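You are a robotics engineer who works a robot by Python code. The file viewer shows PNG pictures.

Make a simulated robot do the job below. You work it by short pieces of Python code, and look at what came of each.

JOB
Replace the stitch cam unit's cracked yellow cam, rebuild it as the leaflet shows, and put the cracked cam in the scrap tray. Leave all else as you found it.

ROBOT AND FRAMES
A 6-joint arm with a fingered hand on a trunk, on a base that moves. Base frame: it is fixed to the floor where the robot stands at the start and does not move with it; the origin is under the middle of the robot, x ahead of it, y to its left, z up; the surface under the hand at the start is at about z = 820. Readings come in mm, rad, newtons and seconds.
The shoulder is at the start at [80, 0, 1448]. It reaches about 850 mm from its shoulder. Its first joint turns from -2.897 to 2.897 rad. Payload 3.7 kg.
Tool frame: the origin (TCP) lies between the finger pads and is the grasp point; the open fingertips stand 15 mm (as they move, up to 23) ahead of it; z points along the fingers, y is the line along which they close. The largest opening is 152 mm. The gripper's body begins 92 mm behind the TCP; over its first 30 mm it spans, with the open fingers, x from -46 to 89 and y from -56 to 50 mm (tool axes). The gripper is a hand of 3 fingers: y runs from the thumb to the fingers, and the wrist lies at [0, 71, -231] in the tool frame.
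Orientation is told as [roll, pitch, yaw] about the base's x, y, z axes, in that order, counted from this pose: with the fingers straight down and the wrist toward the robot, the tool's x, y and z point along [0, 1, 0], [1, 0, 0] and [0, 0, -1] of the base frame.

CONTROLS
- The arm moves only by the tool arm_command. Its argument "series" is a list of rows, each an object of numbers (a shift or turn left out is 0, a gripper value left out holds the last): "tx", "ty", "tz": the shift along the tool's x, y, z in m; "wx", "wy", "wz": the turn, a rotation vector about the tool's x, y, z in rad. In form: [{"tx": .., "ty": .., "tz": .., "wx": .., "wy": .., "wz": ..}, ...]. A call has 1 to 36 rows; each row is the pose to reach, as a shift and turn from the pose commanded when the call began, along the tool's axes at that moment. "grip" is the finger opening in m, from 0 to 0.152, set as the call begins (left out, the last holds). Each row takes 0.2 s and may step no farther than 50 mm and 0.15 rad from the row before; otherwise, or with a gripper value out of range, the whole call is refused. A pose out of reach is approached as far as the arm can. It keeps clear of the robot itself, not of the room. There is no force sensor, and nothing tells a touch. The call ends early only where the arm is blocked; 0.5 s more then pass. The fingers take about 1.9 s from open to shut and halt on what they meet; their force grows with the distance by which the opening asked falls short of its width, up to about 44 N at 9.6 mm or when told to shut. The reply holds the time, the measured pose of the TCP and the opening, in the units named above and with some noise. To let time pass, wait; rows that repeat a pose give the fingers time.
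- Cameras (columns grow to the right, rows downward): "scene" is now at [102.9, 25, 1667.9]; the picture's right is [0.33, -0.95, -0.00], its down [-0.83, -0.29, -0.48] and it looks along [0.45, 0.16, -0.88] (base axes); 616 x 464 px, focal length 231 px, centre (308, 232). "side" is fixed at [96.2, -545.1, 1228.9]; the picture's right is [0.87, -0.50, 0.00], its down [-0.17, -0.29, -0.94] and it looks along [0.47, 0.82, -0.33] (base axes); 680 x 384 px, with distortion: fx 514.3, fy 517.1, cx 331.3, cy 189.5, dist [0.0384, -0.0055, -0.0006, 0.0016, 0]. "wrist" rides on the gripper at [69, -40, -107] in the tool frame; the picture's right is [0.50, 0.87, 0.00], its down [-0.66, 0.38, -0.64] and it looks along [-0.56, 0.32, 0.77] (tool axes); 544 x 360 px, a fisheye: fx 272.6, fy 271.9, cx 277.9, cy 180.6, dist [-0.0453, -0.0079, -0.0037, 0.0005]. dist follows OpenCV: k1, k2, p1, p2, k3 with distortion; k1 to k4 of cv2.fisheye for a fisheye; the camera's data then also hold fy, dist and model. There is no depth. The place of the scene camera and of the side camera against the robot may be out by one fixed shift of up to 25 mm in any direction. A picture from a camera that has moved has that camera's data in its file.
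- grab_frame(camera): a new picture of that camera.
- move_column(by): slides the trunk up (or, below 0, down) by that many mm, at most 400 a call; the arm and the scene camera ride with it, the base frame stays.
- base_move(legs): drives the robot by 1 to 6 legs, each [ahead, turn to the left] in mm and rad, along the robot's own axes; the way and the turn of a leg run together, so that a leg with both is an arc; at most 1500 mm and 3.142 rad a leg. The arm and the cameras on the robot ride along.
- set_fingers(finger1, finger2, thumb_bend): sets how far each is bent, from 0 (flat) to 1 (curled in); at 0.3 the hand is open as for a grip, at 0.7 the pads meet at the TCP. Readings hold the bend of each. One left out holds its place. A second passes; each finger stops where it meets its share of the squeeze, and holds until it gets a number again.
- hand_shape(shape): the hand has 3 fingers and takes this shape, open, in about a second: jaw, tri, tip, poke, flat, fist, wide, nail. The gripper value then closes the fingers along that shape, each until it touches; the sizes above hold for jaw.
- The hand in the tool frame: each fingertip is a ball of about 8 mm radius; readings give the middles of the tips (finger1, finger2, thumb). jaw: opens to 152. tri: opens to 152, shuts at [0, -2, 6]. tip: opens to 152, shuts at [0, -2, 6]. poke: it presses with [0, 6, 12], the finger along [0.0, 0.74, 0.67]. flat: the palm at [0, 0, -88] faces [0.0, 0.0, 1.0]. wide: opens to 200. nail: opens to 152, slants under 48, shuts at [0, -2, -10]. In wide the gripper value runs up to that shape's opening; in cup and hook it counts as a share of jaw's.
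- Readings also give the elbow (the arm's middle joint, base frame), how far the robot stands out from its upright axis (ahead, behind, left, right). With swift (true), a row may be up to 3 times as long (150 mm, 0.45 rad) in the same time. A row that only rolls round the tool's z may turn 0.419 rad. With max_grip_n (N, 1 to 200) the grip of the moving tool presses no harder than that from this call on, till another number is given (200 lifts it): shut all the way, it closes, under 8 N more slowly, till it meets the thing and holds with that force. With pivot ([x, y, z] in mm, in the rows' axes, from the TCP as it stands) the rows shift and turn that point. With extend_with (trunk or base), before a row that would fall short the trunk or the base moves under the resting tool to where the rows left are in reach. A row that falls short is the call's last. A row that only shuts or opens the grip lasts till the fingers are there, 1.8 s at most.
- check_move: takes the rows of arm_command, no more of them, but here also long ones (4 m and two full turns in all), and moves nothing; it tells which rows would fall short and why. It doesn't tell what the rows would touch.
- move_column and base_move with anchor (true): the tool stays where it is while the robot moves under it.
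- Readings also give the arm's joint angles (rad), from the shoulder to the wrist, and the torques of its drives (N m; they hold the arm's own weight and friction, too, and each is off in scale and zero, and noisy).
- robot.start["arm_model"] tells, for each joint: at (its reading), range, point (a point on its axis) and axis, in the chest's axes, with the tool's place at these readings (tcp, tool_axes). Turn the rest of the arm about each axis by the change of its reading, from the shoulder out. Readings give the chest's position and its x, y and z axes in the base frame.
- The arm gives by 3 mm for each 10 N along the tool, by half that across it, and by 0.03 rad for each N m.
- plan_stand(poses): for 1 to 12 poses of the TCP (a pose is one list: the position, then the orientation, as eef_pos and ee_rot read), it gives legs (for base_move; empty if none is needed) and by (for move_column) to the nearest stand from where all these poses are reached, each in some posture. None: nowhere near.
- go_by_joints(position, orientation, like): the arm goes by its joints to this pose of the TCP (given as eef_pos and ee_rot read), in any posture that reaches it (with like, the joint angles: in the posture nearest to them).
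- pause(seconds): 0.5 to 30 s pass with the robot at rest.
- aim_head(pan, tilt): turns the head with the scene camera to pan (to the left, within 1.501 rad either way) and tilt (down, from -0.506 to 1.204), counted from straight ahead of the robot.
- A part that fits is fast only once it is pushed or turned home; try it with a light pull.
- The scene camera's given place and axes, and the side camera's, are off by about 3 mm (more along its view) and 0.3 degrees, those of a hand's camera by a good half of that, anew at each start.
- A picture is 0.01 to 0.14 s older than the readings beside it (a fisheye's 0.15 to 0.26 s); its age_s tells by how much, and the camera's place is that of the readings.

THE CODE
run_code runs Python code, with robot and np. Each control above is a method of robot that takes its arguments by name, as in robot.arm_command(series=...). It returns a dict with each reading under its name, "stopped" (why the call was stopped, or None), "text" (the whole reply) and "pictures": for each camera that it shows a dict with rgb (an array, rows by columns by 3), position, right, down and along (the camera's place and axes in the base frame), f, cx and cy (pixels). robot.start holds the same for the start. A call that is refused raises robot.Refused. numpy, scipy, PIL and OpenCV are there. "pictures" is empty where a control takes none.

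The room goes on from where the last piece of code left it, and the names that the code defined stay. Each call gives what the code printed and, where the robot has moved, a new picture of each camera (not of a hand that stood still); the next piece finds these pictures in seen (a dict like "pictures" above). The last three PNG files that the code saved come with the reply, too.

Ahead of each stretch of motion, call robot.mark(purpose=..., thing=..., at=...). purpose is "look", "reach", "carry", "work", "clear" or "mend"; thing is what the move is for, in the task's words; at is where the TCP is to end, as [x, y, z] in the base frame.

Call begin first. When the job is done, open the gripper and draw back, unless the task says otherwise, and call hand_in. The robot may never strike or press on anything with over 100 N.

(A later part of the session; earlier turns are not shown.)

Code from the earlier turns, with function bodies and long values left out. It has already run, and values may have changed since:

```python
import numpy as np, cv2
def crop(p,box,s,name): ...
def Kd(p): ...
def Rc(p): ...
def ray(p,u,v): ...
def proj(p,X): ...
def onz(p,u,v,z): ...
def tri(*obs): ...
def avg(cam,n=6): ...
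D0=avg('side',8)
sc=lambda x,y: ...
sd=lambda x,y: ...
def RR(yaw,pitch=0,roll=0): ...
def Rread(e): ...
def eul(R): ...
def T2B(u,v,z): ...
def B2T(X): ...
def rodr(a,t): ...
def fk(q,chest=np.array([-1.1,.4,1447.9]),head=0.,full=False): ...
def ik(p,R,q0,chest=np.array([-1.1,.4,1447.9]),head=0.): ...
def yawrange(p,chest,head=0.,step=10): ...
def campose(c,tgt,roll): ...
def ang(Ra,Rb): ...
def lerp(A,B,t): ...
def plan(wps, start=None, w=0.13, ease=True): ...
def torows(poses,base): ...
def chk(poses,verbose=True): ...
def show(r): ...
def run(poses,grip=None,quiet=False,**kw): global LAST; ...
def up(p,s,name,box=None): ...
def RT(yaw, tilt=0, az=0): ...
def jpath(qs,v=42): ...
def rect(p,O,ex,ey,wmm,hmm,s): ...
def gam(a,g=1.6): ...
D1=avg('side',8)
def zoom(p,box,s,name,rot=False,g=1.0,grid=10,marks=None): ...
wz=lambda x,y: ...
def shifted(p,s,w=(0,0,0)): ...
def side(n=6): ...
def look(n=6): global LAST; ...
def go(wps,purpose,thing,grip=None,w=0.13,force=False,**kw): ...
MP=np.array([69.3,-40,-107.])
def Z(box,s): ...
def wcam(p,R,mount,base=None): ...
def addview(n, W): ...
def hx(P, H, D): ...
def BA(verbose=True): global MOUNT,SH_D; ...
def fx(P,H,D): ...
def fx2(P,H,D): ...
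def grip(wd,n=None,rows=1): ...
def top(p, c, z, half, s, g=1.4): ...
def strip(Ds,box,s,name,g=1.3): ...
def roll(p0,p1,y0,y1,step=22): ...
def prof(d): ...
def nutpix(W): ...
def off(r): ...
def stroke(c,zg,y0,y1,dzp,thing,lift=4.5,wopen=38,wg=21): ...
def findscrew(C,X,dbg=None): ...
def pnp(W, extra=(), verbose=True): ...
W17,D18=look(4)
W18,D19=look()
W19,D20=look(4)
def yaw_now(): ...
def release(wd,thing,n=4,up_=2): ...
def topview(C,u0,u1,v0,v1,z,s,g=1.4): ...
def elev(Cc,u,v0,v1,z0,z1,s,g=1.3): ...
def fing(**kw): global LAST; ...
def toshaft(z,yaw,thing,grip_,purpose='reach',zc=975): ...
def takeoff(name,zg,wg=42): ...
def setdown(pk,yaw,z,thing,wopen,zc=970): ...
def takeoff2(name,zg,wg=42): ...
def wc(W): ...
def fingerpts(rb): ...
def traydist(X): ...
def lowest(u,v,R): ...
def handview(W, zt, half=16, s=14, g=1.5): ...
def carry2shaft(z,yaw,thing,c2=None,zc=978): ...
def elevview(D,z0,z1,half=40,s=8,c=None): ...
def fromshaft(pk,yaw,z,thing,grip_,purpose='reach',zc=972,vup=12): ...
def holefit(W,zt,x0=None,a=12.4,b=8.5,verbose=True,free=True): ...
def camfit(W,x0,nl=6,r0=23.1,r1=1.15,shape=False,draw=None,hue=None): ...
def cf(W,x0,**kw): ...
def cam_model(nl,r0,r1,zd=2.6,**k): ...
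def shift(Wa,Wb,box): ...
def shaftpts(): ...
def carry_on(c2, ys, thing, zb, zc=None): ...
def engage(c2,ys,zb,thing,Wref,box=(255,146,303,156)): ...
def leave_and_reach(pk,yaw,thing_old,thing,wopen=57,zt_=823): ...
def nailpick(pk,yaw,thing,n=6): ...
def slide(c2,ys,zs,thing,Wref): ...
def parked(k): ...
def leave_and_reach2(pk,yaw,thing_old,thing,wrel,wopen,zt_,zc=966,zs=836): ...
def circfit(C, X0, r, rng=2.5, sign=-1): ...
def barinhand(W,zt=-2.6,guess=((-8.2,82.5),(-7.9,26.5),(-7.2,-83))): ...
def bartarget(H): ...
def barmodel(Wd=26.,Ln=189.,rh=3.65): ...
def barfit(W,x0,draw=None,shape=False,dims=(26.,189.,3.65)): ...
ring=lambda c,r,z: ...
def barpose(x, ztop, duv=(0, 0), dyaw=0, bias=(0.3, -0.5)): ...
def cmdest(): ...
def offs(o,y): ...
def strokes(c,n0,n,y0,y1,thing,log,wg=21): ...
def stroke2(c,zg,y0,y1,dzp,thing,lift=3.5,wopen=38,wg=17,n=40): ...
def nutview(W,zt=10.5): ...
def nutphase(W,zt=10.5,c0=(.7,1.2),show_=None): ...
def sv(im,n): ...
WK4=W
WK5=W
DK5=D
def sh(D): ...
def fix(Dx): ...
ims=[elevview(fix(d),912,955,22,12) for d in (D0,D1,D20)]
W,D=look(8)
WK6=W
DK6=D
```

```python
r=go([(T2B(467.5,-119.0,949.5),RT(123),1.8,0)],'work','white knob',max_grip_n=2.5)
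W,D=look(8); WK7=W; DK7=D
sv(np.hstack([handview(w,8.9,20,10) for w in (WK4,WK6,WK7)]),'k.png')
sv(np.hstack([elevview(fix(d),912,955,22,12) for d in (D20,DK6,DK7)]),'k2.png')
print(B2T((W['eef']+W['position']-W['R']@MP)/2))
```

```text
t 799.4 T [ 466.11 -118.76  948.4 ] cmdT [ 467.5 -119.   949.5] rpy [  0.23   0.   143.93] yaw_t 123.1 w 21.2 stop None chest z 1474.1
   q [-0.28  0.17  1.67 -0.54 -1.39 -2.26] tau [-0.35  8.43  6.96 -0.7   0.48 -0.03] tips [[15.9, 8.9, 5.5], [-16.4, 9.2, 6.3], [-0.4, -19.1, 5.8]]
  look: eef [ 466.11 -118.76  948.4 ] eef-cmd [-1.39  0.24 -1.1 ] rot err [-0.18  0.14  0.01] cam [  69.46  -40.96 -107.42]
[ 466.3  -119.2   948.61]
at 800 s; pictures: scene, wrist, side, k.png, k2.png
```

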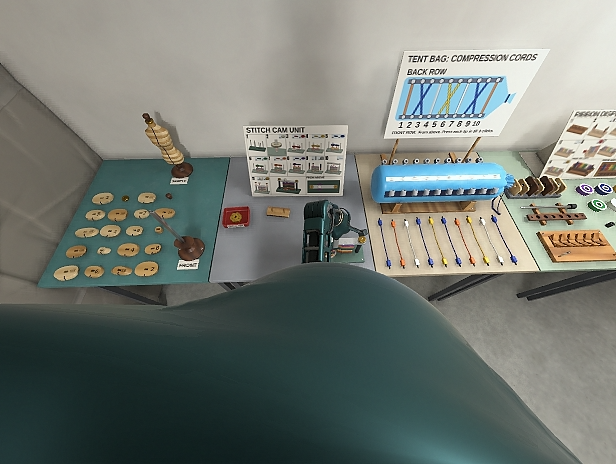

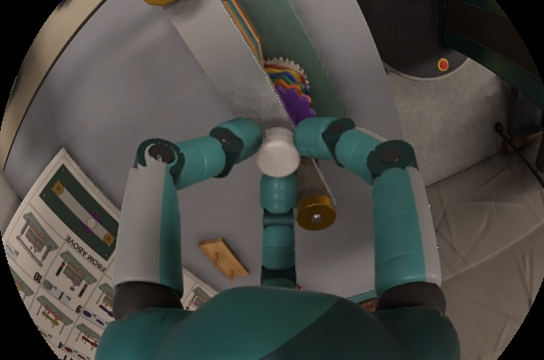

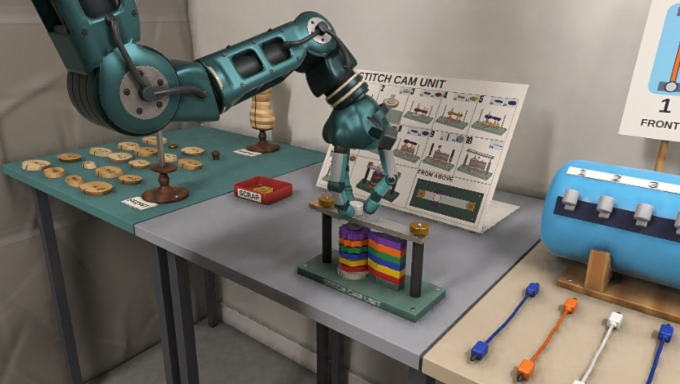

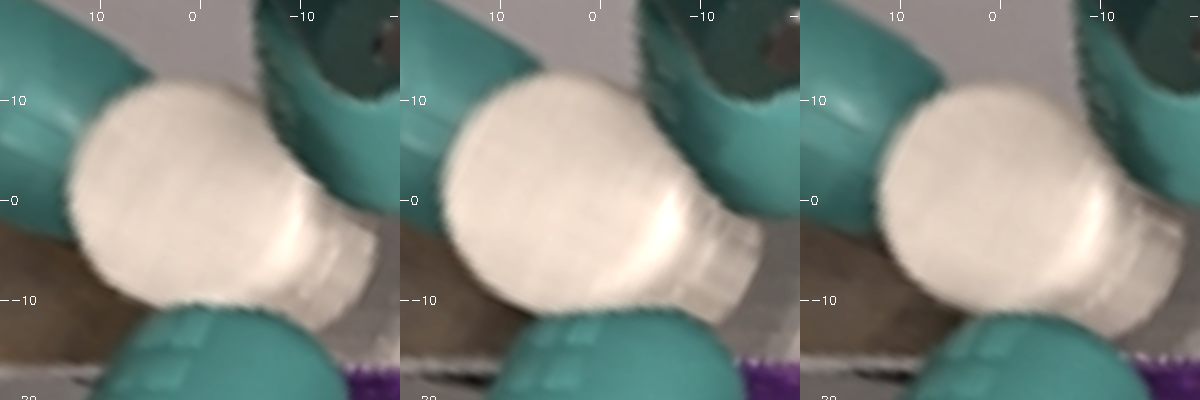

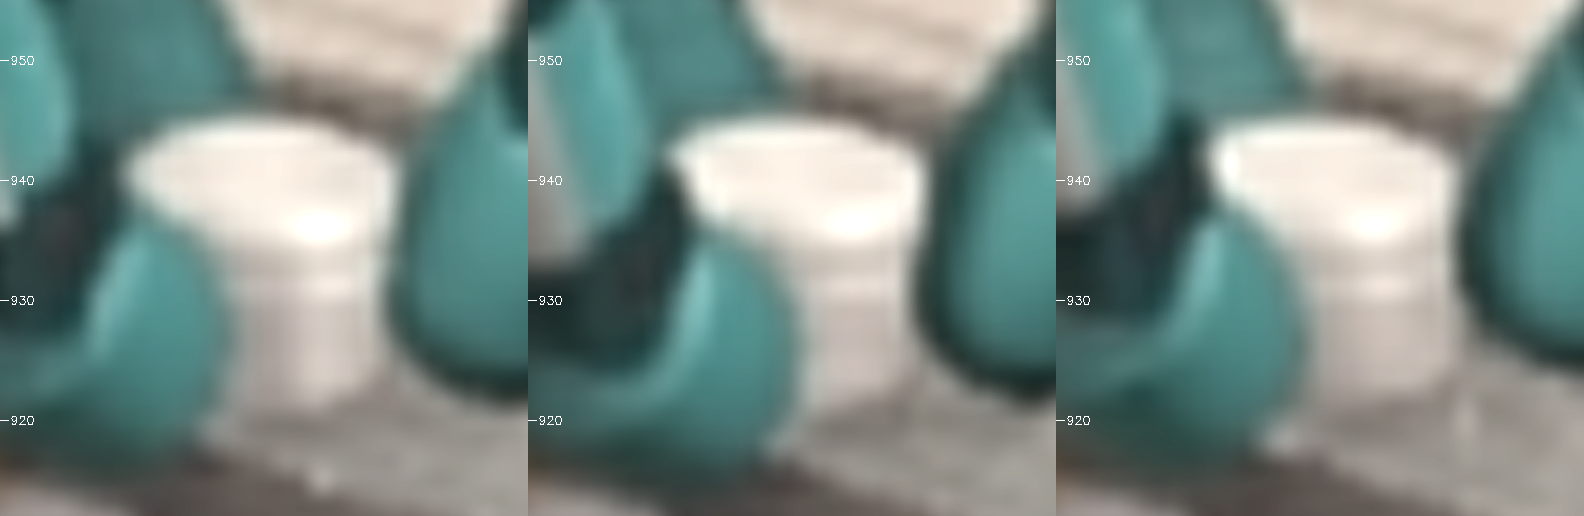

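```python
release(42,'white knob',n=3,up_=1.0)
r=go([(T2B(467.5,-119,1000),RT(123),22,25),(T2B(430,10,1070),RT(123),40,0)],'clear','stitch cam unit',grip=50,max_grip_n=200)
W,D=look(12); WF=W; DF=D
sv(np.vstack([elev(fix(d),467.5,-265,-30,805,960,5) for d in (D0,DF)]),'fin.png')
sv(np.hstack([elevview(fix(d),815,955,60,6) for d in (D0,DF)]),'fin2.png')
sv(topview(wc(W),400,720,-280,330,820,2.2),'fin3.png')
```

```text
t 801.8 T [ 466.7  -119.73  951.6 ] cmdT [ 467.5 -119.   950.5] rpy [  0.23   0.   143.93] yaw_t 123.1 w 41.4 stop None chest z 1474.1
   q [-0.28  0.17  1.67 -0.54 -1.4  -2.26] tau [-0.77  8.53  6.07 -0.49  0.24 -0.1 ] tips [[25.1, 14.4, 6.3], [-24.4, 14.3, 5.7], [-0.1, -29.0, 6.0]]
t 803.7 T [ 431.36    9.43 1071.6 ] cmdT [ 430.   10. 1070.] rpy [  0.11   0.11 143.81] yaw_t 123.0 w 49.6 stop None chest z 1474.1
   q [-0.66  0.24  2.07 -0.74 -1.97 -2.27] tau [-0.08  8.36  5.57 -0.37  0.24 -0.11] tips [[28.5, 17.2, 5.3], [-28.6, 17.3, 5.3], [-0.3, -32.7, 5.2]]
  look: eef [ 431.18    9.51 1071.7 ] eef-cmd [ 1.18 -0.49  1.7 ] rot err [-0.09  0.07  0.01] cam [  70.55  -39.69 -106.86]
at 804 s; pictures: scene, wrist, side, fin.png, fin2.png, fin3.png
```

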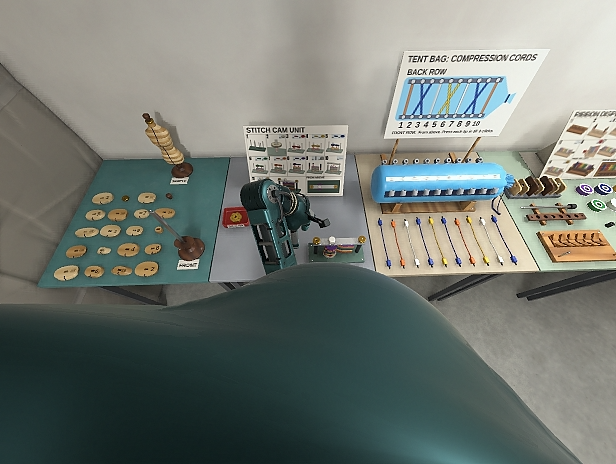

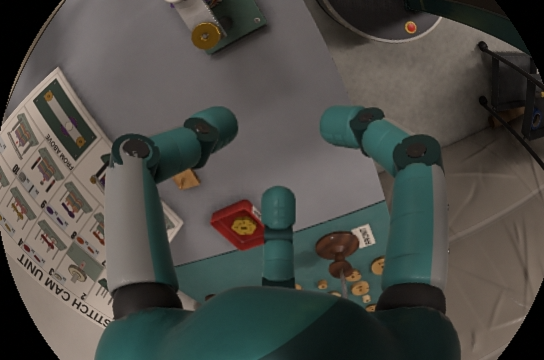

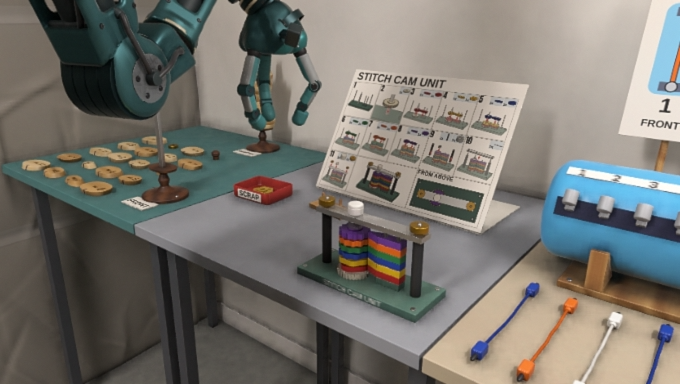

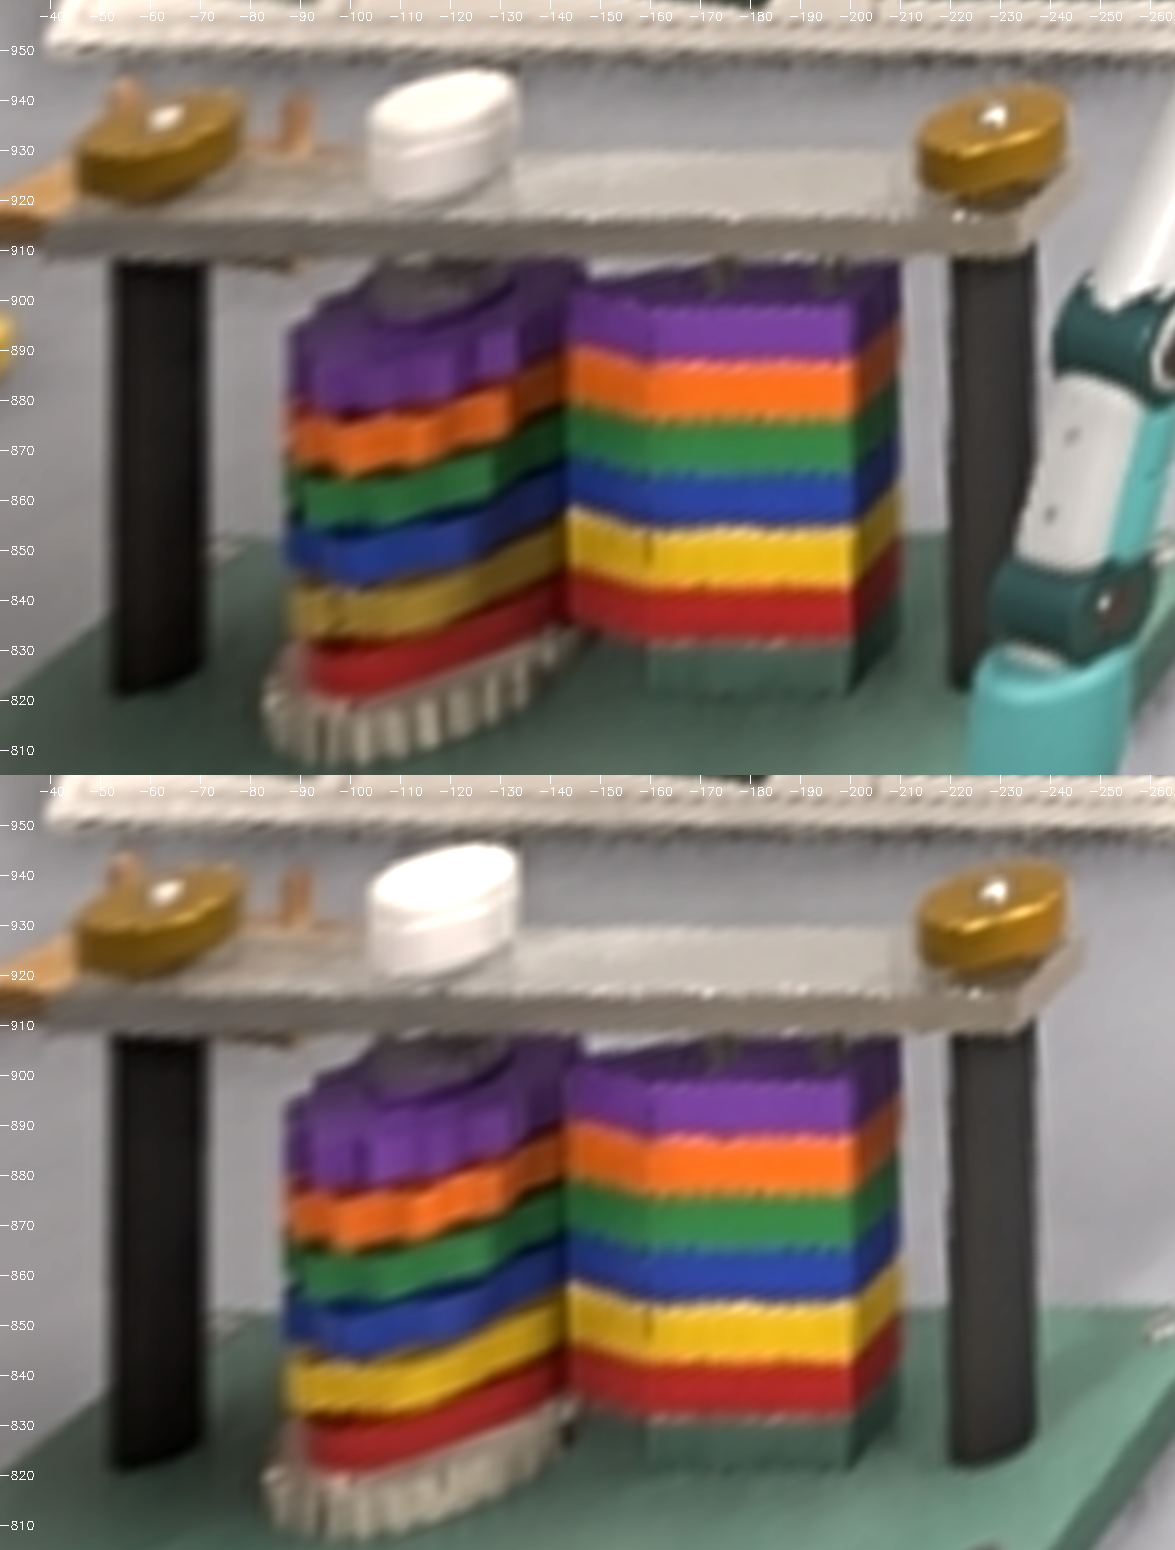

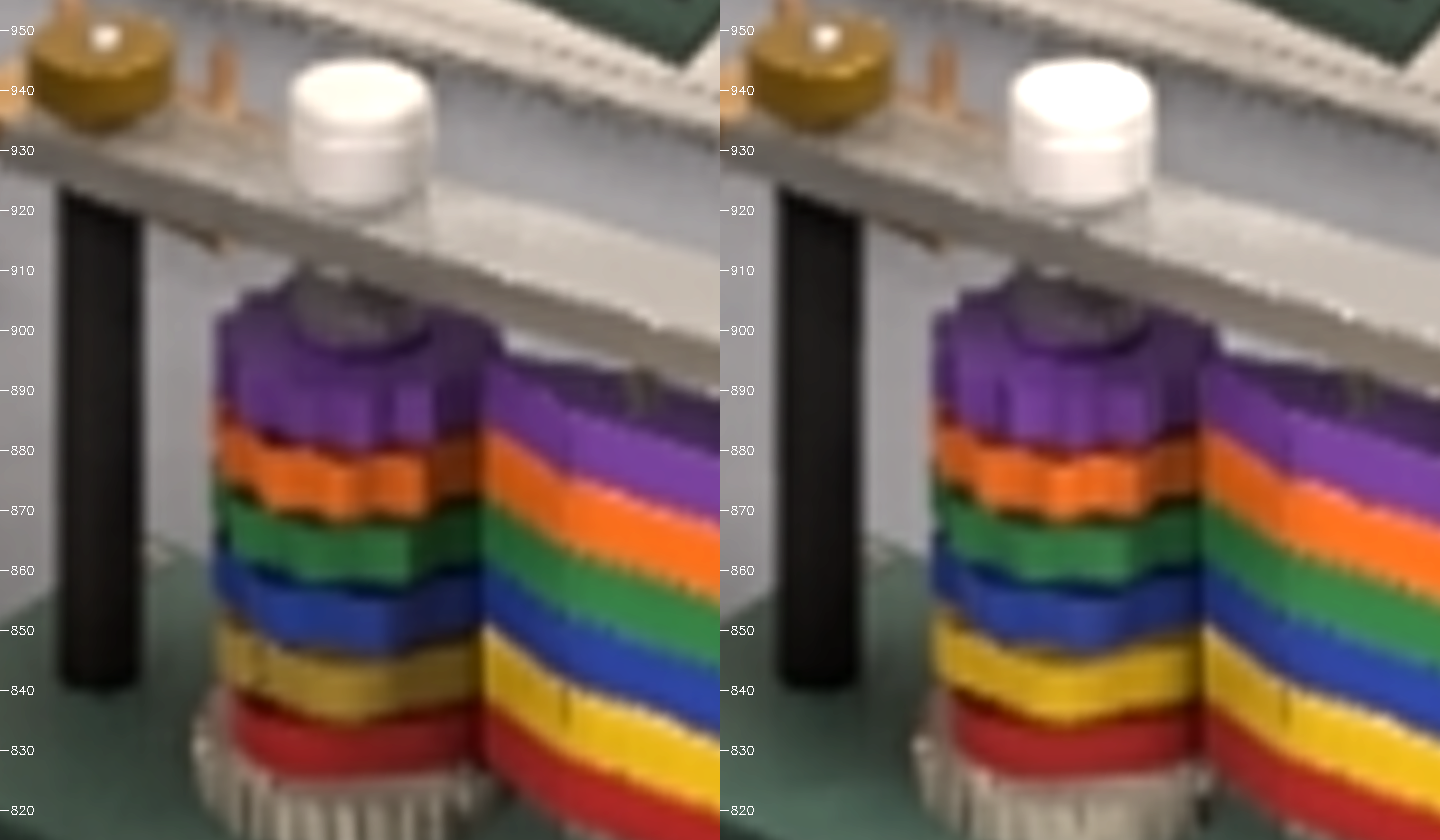

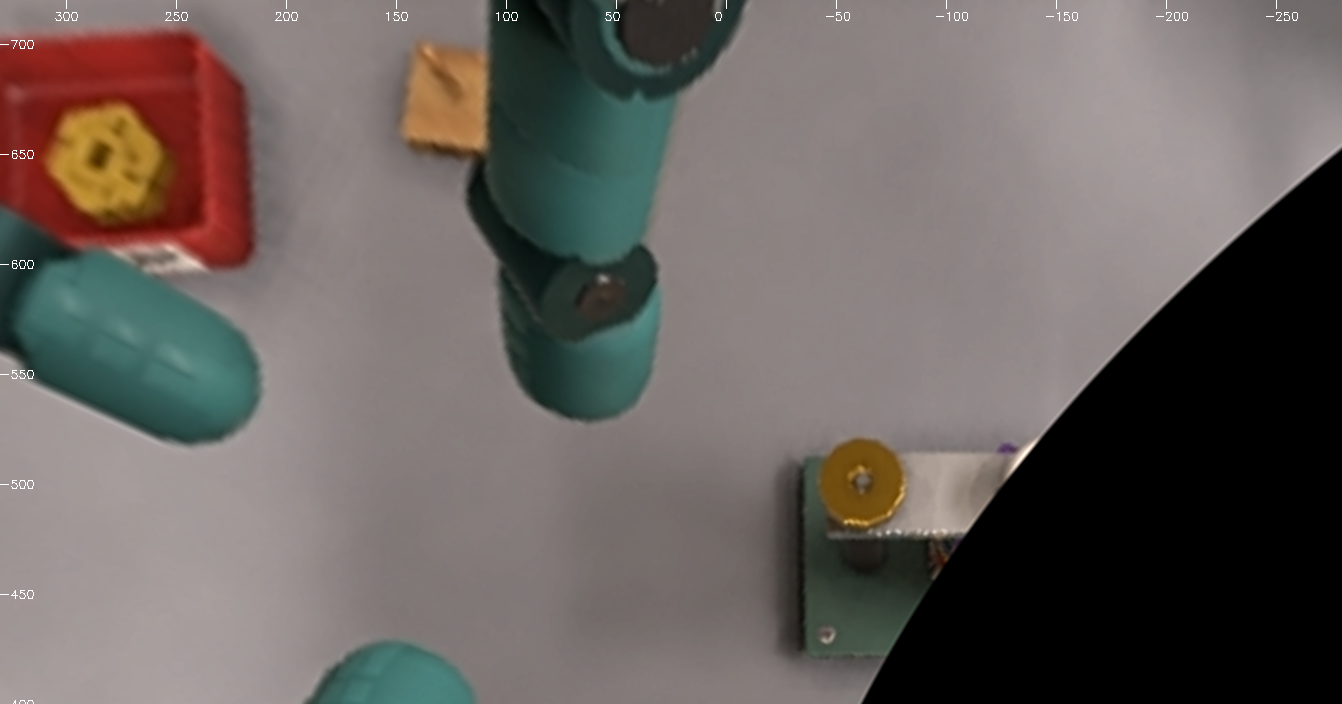

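```python
zoom(DF,(310,60,535,240),6,'leaf.png',grid=0)
sv(np.vstack([cv2.resize(np.clip(d['rgb'],0,255).astype(np.uint8),None,fx=1.8,fy=1.8,interpolation=cv2.INTER_CUBIC) for d in (D0,DF)]),'cmp.png')
S=avg('scene',6); S0=robot.start['pictures']['scene']
sv(np.vstack([cv2.resize(np.clip(d['rgb'],0,255).astype(np.uint8)[40:330],None,fx=2.2,fy=2.2,interpolation=cv2.INTER_CUBIC) for d in (S0,S)]),'cmp2.png')
```

```text
at 804 s; pictures: leaf.png, cmp.png, cmp2.png
```

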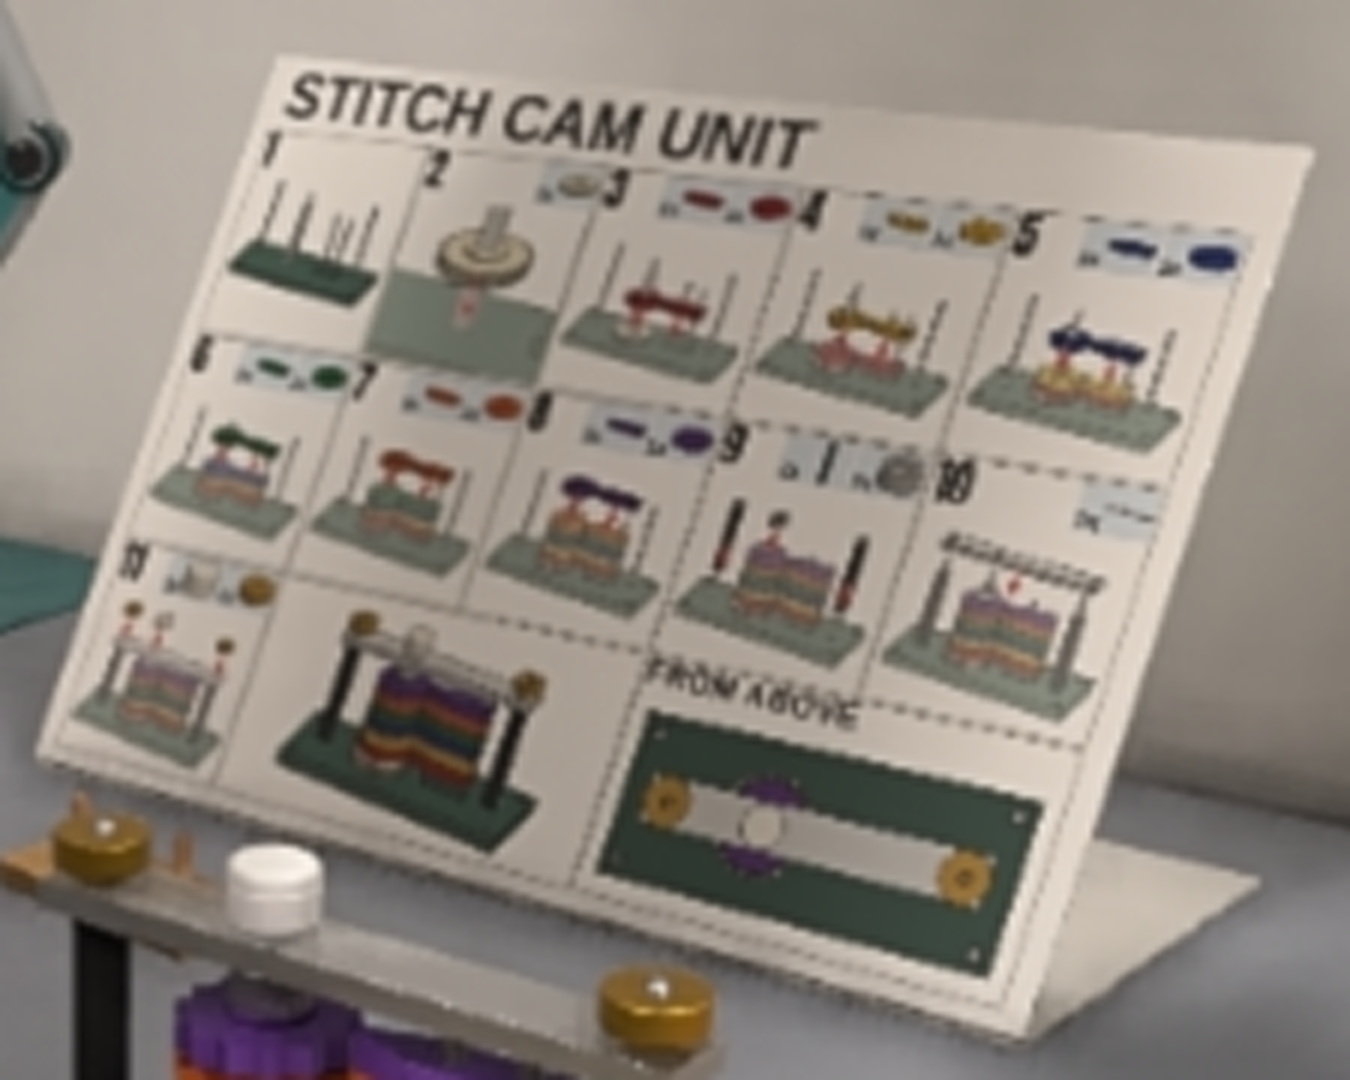

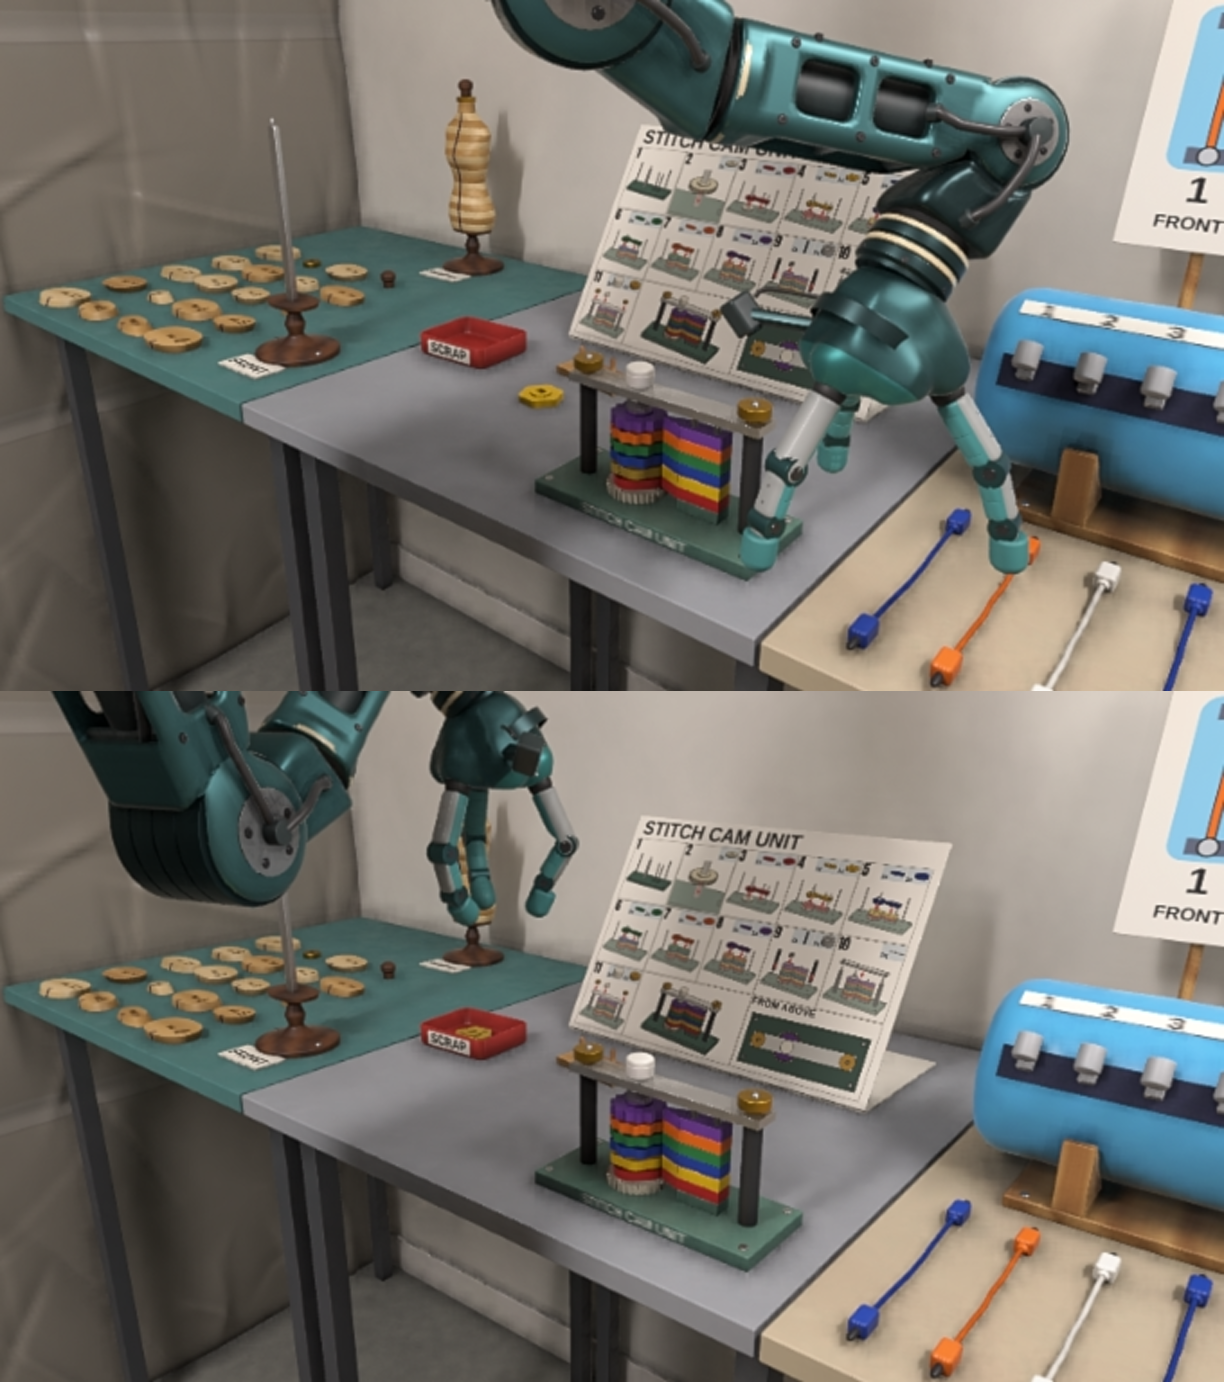

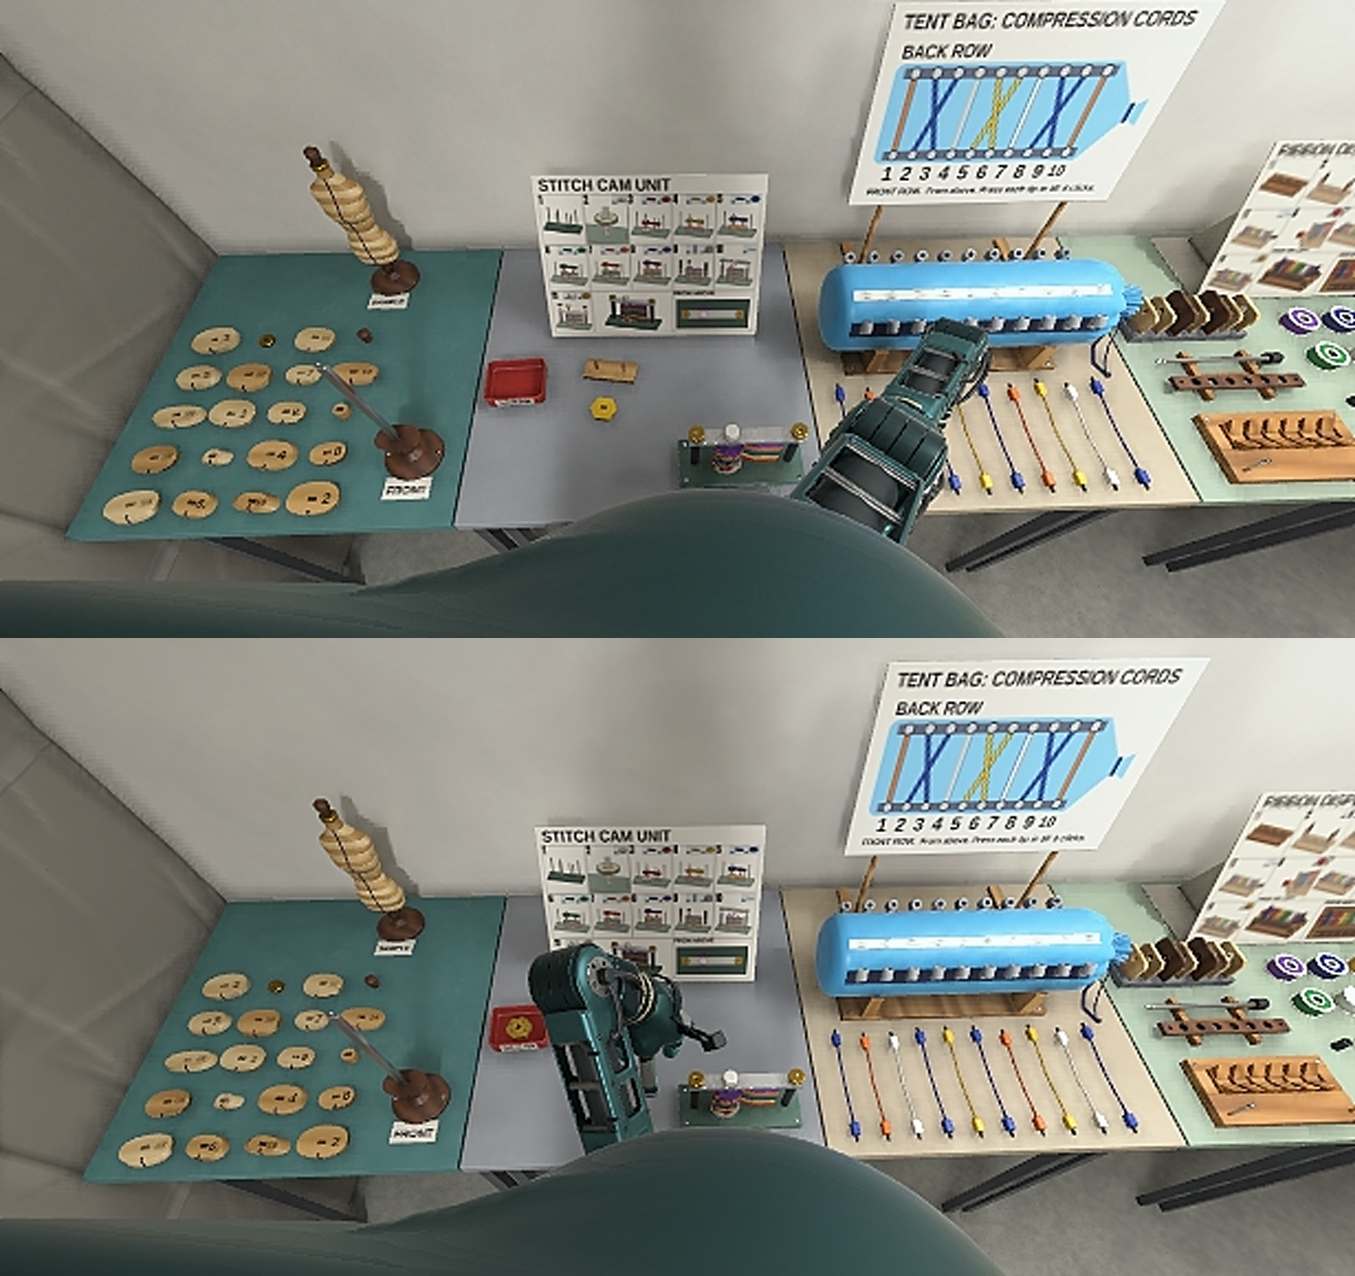

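Request:
hand_in()

```text
Handed in.
```

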